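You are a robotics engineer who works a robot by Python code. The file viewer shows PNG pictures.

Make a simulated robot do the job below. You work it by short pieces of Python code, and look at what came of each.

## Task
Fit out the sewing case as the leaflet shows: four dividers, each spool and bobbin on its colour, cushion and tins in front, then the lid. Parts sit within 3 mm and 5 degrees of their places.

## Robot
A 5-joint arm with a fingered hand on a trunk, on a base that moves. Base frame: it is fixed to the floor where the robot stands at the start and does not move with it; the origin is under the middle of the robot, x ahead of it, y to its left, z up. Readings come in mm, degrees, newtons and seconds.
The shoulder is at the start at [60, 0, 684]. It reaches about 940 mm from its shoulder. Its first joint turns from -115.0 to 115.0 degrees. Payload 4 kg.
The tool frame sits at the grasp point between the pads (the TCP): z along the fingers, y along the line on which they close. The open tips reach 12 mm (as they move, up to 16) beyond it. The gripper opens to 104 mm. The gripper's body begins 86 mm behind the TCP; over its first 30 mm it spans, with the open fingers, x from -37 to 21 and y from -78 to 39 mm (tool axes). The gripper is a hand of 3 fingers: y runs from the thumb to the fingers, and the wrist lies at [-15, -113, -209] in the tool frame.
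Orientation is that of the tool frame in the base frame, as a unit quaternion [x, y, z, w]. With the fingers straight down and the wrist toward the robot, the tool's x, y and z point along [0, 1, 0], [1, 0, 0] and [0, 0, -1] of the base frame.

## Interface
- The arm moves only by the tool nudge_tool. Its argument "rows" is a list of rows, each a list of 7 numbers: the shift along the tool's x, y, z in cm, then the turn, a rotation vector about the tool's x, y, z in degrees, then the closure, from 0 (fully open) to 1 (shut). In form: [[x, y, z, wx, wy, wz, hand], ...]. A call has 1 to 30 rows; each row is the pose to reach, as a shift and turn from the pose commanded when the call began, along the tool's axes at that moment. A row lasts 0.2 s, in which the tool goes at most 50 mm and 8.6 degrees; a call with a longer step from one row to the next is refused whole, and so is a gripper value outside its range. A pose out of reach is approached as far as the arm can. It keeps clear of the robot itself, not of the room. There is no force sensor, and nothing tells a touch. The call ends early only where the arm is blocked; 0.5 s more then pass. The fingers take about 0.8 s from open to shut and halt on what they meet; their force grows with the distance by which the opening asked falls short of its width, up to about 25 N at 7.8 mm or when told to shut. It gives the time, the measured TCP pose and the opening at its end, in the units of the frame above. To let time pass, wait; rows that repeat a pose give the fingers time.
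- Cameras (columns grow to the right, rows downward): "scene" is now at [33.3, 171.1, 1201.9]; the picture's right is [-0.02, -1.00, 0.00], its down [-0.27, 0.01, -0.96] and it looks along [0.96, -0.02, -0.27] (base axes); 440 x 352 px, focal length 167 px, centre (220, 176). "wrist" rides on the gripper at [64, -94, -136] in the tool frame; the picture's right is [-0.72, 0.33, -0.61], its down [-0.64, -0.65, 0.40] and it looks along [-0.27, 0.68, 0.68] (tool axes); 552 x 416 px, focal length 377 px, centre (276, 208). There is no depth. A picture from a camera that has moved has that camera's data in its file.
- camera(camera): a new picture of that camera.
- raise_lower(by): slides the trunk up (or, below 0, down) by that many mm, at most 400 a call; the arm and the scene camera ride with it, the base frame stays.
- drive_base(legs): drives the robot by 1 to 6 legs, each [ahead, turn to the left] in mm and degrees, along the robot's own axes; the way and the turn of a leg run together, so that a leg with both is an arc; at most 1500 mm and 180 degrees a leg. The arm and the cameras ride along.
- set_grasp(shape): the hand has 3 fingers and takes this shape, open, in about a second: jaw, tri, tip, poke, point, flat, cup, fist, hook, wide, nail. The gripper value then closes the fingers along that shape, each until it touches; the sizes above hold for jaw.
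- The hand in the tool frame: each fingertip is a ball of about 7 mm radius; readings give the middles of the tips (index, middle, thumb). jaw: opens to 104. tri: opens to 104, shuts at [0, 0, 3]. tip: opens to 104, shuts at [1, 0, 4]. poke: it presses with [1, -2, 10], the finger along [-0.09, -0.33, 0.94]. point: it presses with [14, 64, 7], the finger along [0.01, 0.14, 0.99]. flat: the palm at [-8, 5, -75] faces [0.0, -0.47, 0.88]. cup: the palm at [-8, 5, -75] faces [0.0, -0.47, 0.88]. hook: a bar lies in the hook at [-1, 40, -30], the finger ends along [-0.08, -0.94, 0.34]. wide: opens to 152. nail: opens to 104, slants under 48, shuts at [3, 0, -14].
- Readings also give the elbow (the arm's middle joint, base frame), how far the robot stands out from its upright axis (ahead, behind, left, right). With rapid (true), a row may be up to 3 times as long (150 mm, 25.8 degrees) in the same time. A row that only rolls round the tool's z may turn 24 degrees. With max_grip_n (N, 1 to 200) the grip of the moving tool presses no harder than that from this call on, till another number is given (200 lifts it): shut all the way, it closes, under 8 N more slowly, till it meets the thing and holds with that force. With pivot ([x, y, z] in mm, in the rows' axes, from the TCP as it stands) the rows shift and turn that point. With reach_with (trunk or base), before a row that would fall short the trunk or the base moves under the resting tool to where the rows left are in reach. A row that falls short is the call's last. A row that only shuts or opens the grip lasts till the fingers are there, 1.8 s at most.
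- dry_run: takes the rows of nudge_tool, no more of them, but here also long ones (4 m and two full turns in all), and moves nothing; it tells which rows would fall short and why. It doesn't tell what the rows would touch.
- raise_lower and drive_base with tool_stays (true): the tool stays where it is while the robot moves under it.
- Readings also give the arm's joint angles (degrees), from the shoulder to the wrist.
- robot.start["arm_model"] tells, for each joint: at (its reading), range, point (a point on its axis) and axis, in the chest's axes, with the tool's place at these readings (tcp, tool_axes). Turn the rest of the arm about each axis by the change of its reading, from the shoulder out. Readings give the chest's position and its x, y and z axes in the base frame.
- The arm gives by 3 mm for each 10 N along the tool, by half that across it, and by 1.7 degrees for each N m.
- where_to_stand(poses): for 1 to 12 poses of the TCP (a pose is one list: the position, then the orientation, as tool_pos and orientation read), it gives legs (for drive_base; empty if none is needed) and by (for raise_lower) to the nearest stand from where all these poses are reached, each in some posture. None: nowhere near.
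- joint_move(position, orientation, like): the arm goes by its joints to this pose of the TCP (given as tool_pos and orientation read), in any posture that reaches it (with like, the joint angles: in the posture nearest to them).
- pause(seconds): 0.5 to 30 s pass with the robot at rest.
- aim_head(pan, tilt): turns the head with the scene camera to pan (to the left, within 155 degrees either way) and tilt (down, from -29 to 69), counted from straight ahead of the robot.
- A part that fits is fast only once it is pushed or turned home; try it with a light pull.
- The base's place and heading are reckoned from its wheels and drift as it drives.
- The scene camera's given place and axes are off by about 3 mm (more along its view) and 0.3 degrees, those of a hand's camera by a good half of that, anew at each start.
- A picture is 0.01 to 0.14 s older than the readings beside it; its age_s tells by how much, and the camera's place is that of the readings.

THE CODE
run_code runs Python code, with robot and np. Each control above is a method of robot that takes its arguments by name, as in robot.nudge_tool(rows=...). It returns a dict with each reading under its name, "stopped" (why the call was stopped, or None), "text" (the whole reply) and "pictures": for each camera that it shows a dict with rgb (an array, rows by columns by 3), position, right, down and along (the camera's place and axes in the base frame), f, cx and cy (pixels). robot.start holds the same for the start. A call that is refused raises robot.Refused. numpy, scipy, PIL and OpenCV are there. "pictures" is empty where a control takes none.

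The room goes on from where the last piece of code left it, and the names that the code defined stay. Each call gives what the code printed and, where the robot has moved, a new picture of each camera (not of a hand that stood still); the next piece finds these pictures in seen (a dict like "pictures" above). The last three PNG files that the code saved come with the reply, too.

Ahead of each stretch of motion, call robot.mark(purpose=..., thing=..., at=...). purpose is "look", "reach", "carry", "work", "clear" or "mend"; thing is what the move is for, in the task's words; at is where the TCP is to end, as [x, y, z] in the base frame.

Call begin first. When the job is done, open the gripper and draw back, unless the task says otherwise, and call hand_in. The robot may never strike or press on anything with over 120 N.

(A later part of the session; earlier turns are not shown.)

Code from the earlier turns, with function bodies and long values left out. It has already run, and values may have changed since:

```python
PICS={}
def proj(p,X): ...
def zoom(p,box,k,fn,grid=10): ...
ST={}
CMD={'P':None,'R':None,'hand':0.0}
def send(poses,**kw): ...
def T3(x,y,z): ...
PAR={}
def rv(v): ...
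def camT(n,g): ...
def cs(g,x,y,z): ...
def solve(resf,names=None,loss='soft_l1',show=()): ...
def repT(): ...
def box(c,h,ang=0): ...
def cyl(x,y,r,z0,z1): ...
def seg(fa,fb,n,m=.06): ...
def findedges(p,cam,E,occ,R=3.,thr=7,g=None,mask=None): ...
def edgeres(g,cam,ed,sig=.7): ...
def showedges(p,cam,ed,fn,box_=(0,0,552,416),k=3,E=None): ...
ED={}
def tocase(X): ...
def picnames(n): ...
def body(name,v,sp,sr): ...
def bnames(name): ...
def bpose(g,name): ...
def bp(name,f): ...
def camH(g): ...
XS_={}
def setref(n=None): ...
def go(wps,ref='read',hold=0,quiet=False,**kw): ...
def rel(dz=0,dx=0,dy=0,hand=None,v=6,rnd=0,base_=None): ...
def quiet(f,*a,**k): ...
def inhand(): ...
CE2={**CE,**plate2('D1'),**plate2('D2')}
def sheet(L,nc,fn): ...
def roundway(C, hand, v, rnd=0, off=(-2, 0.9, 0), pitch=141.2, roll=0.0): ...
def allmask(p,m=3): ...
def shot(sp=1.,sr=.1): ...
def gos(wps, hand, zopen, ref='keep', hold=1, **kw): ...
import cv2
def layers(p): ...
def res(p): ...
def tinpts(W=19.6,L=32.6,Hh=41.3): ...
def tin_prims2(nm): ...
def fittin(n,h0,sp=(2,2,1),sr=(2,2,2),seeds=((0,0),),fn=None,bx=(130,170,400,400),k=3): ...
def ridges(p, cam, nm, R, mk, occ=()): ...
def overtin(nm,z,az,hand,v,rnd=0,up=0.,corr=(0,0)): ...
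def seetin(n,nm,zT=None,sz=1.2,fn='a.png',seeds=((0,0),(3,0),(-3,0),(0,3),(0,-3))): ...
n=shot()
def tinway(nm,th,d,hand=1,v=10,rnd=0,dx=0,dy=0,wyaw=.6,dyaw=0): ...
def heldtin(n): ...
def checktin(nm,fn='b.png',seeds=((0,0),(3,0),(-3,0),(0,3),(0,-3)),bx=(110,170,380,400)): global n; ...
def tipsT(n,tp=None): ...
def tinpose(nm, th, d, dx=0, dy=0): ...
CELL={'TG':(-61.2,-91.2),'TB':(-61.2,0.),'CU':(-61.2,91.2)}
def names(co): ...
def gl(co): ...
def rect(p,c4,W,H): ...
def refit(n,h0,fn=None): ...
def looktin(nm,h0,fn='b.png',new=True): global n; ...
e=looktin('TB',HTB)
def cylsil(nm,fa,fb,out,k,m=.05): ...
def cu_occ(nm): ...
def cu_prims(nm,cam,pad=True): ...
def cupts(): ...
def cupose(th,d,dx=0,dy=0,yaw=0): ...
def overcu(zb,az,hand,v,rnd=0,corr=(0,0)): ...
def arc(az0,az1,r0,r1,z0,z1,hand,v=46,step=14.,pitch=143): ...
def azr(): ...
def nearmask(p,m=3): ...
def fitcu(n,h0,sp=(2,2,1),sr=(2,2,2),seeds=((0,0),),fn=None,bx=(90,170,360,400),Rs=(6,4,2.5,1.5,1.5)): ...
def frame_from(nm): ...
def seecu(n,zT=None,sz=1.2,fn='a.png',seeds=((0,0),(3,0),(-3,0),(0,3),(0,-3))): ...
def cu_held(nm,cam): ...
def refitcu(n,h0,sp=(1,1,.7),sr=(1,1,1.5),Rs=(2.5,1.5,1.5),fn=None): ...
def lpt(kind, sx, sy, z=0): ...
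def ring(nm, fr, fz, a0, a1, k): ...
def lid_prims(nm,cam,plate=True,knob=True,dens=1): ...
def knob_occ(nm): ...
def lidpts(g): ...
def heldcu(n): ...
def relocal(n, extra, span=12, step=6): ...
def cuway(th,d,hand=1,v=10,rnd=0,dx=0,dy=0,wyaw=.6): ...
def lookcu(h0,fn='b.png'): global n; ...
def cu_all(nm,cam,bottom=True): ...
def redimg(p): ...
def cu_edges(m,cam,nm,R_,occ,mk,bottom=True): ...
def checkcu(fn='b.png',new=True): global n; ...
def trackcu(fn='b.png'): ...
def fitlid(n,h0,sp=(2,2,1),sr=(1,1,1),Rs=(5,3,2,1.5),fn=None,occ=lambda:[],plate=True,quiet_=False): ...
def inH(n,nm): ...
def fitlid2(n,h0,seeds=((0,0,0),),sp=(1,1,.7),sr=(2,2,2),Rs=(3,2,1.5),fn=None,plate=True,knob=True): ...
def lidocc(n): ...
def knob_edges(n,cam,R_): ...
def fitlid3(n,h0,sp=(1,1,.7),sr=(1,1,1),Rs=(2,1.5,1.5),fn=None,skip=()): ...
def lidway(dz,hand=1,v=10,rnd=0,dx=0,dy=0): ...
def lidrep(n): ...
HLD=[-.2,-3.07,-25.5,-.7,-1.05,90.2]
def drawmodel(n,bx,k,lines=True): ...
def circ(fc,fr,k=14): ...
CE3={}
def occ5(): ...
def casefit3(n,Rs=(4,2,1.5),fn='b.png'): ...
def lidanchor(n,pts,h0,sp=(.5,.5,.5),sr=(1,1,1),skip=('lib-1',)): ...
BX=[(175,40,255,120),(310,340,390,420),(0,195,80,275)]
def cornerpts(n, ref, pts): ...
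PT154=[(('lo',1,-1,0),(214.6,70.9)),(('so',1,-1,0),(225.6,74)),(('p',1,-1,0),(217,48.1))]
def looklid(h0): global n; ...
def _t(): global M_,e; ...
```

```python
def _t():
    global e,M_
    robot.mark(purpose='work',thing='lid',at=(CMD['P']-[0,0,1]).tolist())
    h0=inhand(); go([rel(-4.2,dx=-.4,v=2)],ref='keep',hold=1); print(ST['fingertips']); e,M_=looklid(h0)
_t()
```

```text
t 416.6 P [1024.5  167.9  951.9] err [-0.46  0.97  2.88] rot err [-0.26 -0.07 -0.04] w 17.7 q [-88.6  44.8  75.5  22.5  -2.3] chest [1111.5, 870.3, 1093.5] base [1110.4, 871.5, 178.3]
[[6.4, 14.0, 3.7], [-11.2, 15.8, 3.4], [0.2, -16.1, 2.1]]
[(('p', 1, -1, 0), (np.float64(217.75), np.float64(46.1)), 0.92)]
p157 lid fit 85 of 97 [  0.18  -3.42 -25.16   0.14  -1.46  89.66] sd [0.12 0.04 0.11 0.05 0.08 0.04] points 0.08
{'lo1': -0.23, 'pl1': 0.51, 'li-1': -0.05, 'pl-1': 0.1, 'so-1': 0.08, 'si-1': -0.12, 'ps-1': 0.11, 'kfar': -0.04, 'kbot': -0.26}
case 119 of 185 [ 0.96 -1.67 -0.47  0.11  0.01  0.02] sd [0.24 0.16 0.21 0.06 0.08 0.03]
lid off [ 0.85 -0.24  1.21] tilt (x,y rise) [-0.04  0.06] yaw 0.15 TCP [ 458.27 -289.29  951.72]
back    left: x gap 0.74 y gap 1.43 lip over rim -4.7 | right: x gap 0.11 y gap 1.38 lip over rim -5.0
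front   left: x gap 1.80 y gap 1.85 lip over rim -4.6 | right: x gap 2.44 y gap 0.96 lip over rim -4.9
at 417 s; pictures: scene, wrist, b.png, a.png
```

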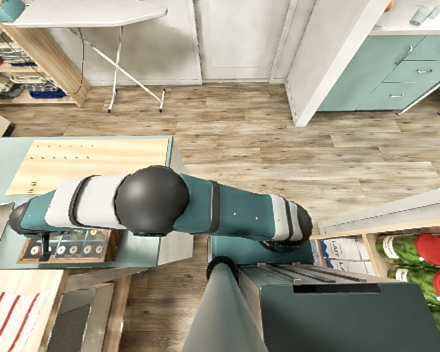

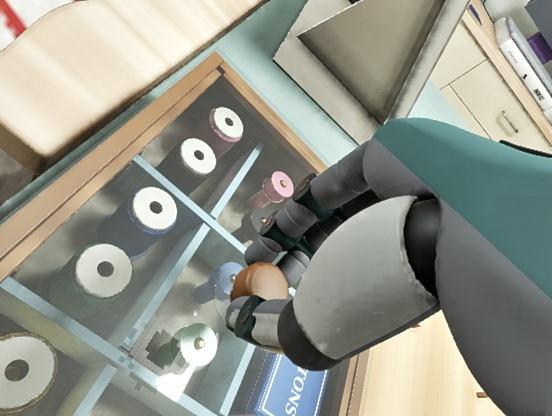

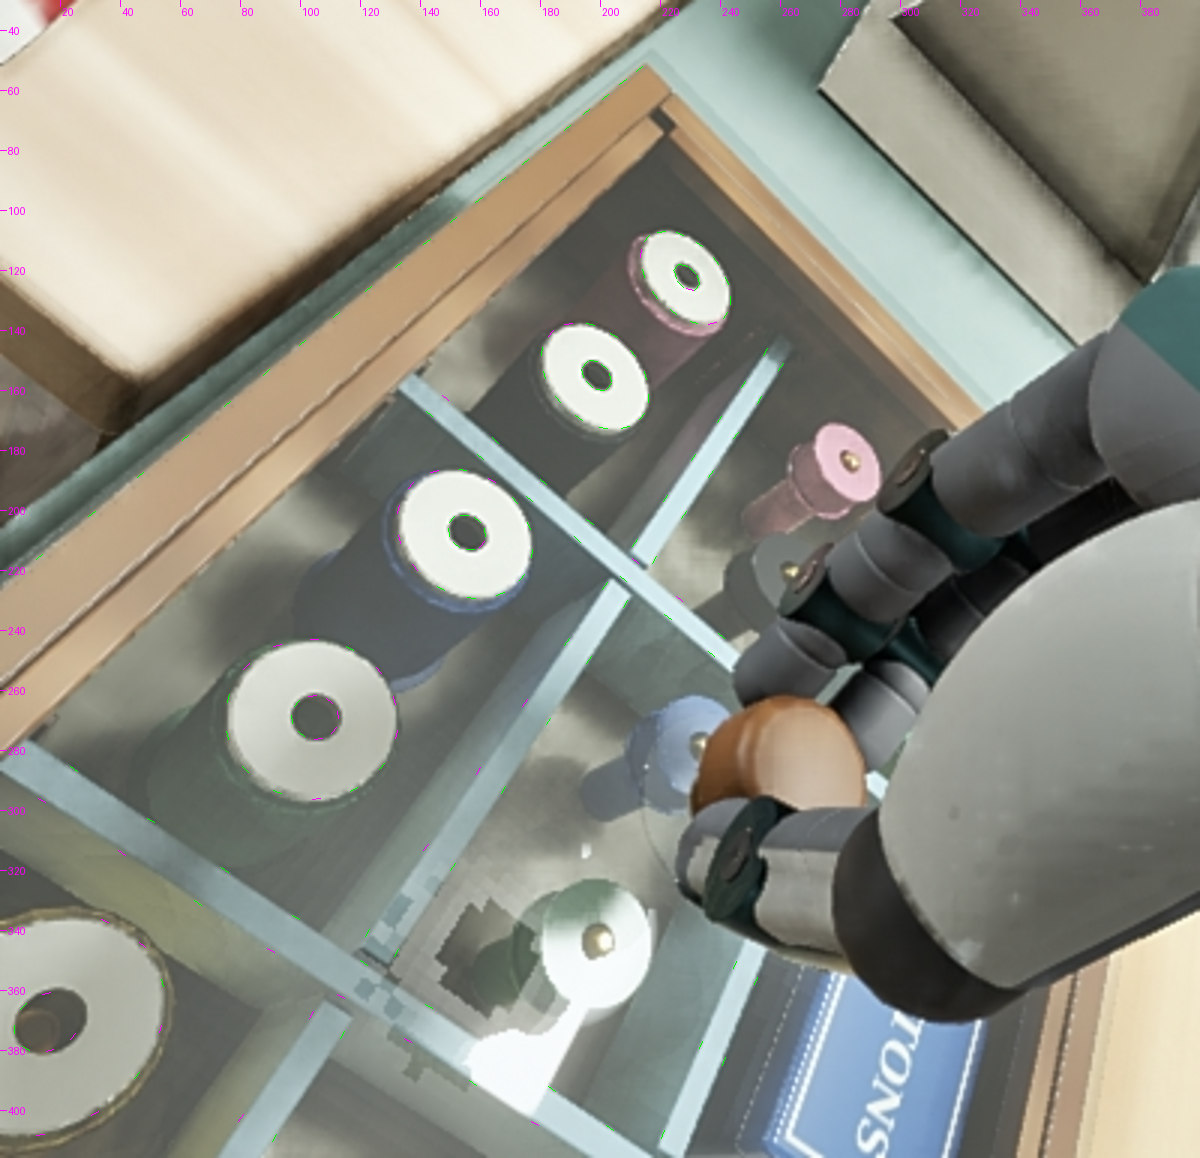

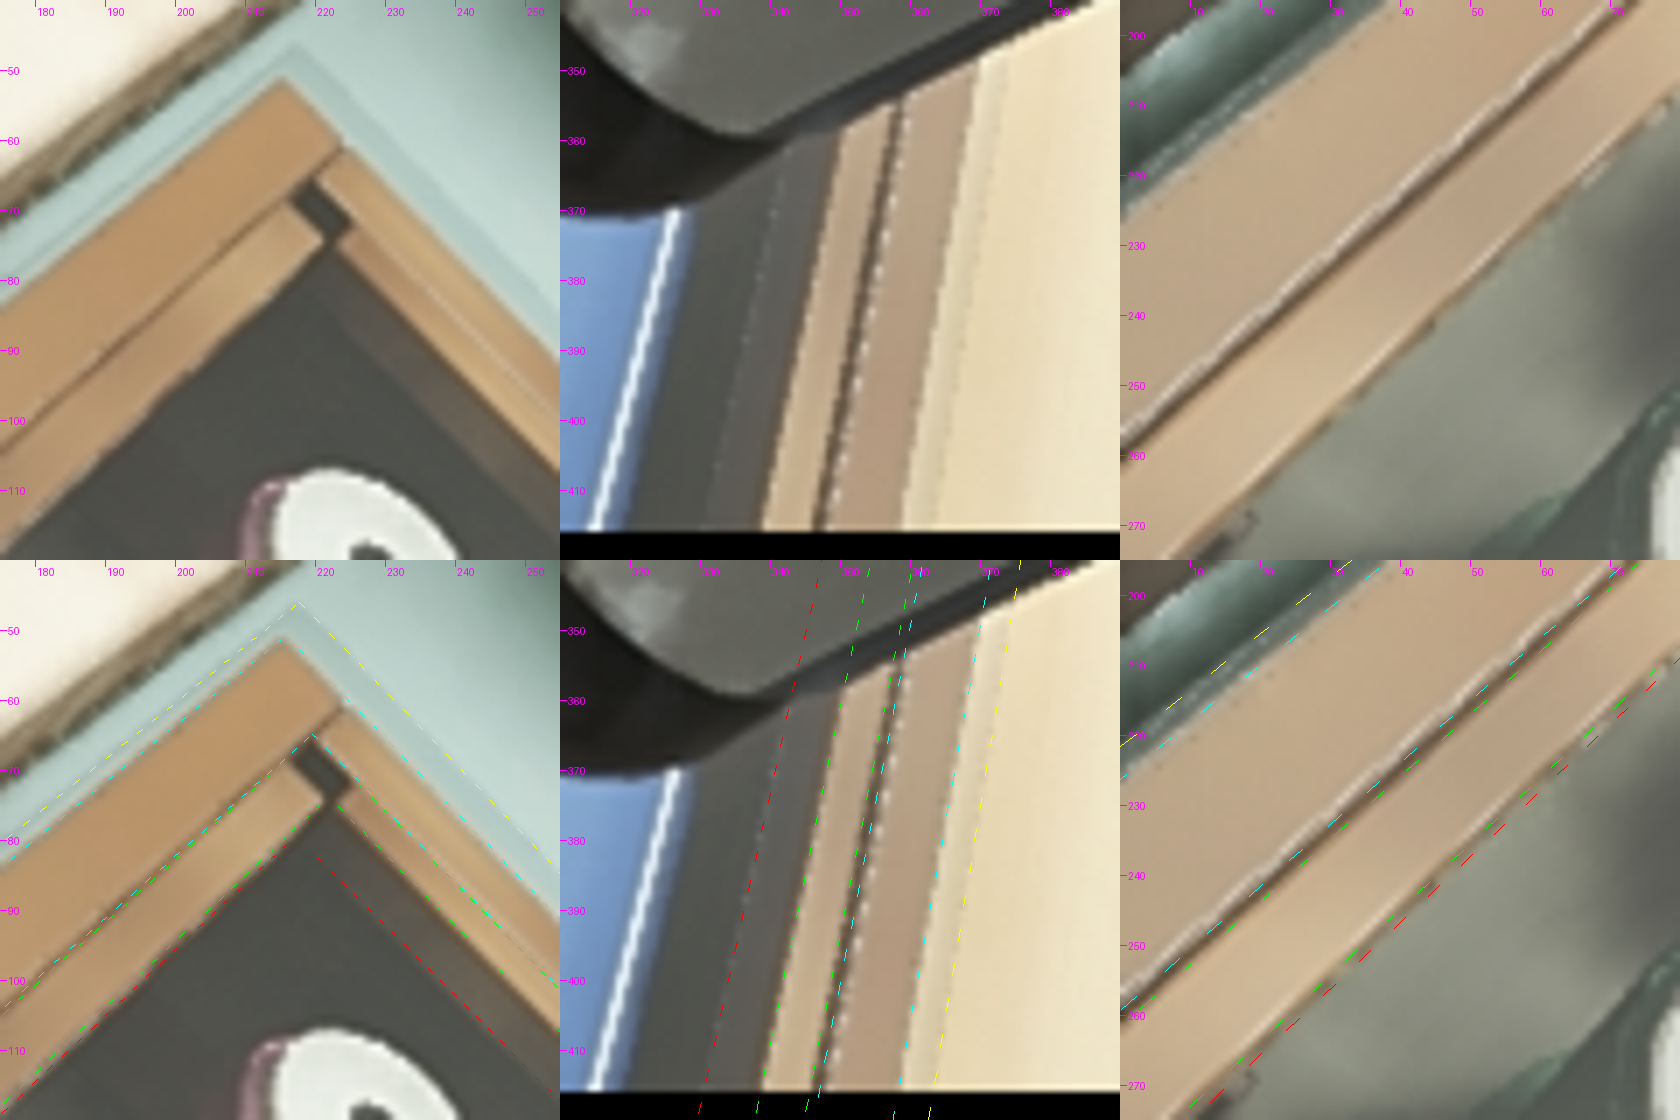

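```python
def _t():
    global n
    robot.mark(purpose='clear',thing='lid',at=T3(400,-90,1020).tolist())
    P,R=CMD['P'].copy(),CMD['R'].copy(); send([(P+[0,0,3.],R,1.),(P+[0,0,3.5],R,.625),(P+[0,0,3.5],R,.625)]); print(ST['width'],ST['fingertips'])
    assert ST['width']>33
    gos([rel(6,v=8,rnd=2),rel(40,v=22,rnd=18),roundway((400,-90,1020),0,32,off=(0,0,0),pitch=143)],0.,978); repT(); n=shot()
    zoom(PICS[n],(0,0,380,380),4,'a.png',0)
_t()
```

```text
39.5 [[6.2, 27.4, 3.2], [-11.6, 27.1, 2.7], [-0.2, -28.4, 3.0]]
t 421.2 P [ 973.   369.9 1017.8] err [-1.4   2.77 -2.2 ] rot err [-0.25 -0.1  -0.07] w 99.5 q [-81.3   9.8 119.2  13.7   0.1] chest [1111.5, 870.0, 1093.3] base [1110.4, 871.5, 178.3]
  T: [ 398.52  -87.27 1017.8 ] closing az -98.67 up 0.22 tilt 0.13 w 99.5
at 421 s; pictures: scene, wrist, a.png
```

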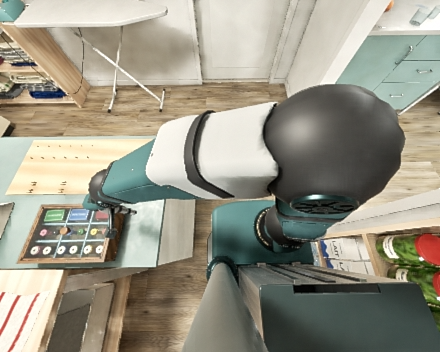

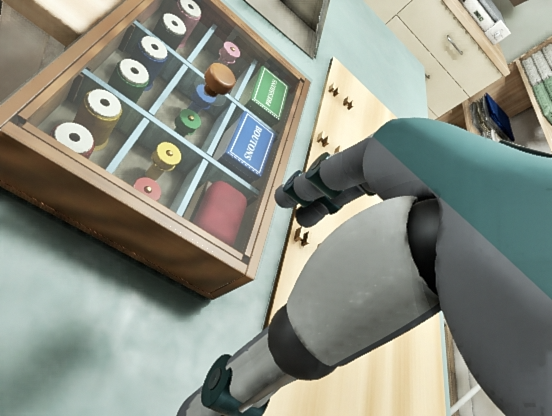

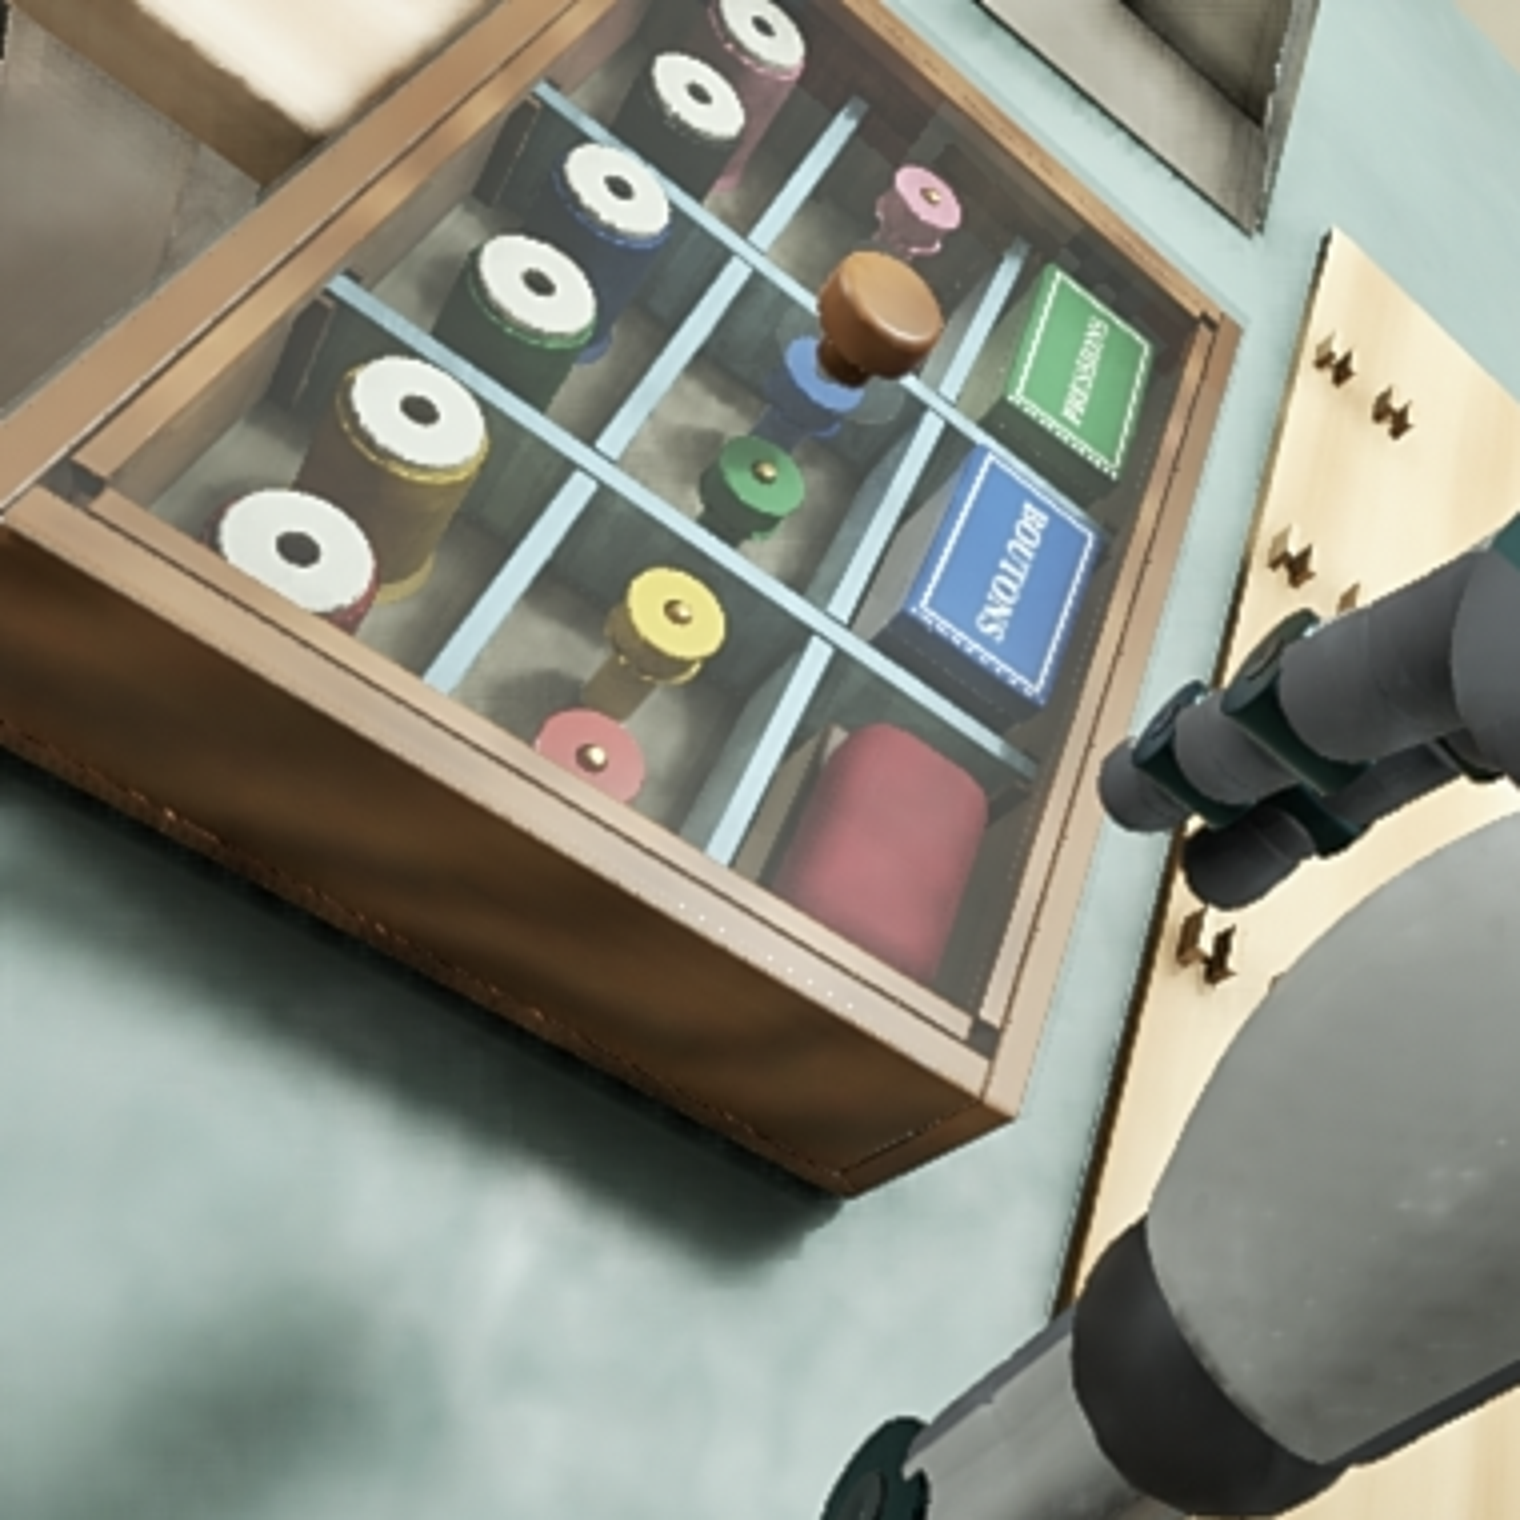

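```python
def _t():
    body('LD',[*cs(PAR,.5,0,PAR['zt']+.8),0,0,PAR['ca']],(2,2,2),(1,1,1)); kn=knob_occ('LD'); kn=[cyl(*kn[0][1],16,926,954)]; mk=allmask(PICS[n],3)
    E=dict(CE3); E.update({k:v for k,v in CE2.items() if k.startswith('post')})
    for R_ in (4,2,1.5):
        ED[n]=findedges(PICS[n],camT(n,PAR),E,occ5()+kn+[box(cs(PAR,0,131,924),(90,4,4))],R_,thr=7,mask=mk); quiet(solve,lambda g:edgeres(g,camT(n,g),ED[n],.5),picnames(n))
    r_=edgeres(PAR,camT(n,PAR),ED[n],.5); print('case',(np.abs(r_)<1).sum(),'of',len(r_),np.array([PAR[k] for k in picnames(n)])); cam=camT(n,PAR)
    for nm in ('TB','TG'):
        h=[PAR[k] for k in bnames(nm)]; h[2]=911.; body('Q',h,(3,3,.3),(.1,.1,3))
        for R_ in (3,2,1.3):
            ed=ridges(PICS[n],cam,'Q',R_,mk); quiet(solve,lambda g:edgeres(g,cam,ed,.5),bnames('Q'))
        print(nm,tocase(bpose(PAR,'Q')[0])-CELL[nm],[round(PAR[k],2) for k in bnames('Q')[2:]],len(edgeres(PAR,cam,ed)))
    checkcu(new=False)
    S=lambda f1,f2,k:seg(bp('LD',f1),bp('LD',f2),k,.03); E={k:v for k,v in lid_prims('LD',cam,plate=False).items() if k[0]=='k'}
    for s in (1,-1): E[f'l{s}']=S(lpt('li',s,1),lpt('li',s,-1),20); E[f's{s}']=S(lpt('si',1,s),lpt('si',-1,s),14)
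    for R_ in (2.5,1.5,1.5):
        ed=findedges(PICS[n],cam,E,knob_occ('LD'),R_,thr=6,mask=mk); quiet(solve,lambda g:edgeres(g,cam,ed,.5),bnames('LD'))
    r_=edgeres(PAR,cam,ed,.5); o=bpose(PAR,'LD')[0]; print('lid',(np.abs(r_)<1).sum(),'of',len(r_),tocase(o),round(o[2]-PAR['zt'],2),[round(PAR[k],2) for k in bnames('LD')[3:]])
_t()
```

```text
case 235 of 252 [ 0.31 -0.43  1.26  0.09  0.08  0.12]
TB [-1.25 -1.67] [911.17, -0.02, -0.05, 0.15] 35
TG [ 0.5  -0.37] [911.02, -0.06, 0.22, 3.57] 37
cushion fit 30 of 31 off [-1.14  1.25] yaw 1.36 sd [0.11 0.28 0.42] {'puR': 0.05, 'cuB': 0.0, 'cuW': 0.34, 'cuL': 0.0}
{'sl1': 0.11, 'v11': 0.01, 'ps1': 0.01, 'pl-1': -0.05, 'pl1': -0.06}
lid 71 of 85 [0.27 2.77] 2.66 [0.06, -0.18, 0.22]
at 421 s; pictures: b.png
```

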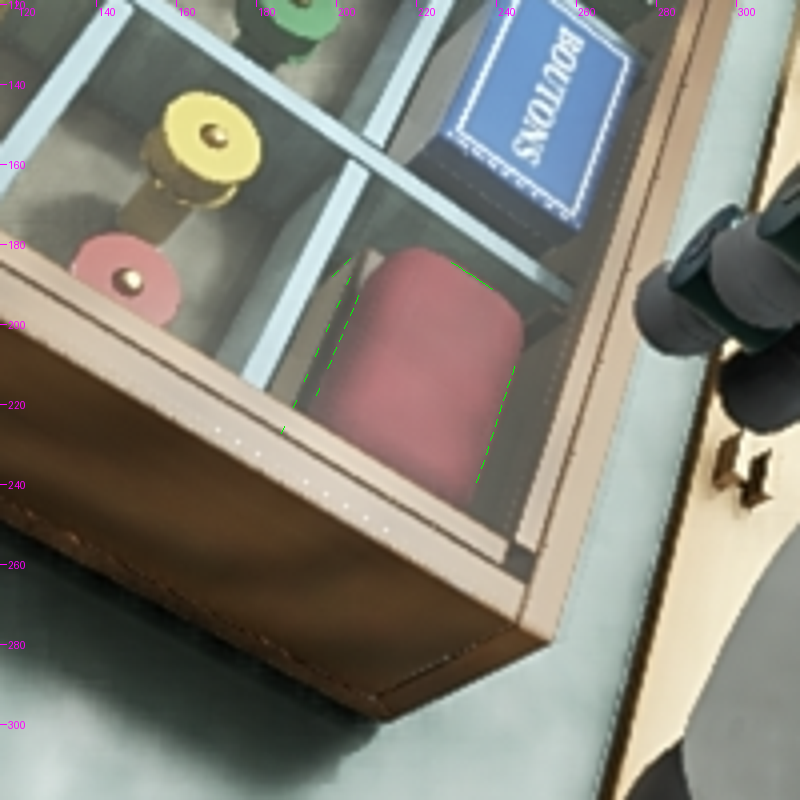

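Request:
hand_in()

```text
Handed in.
```

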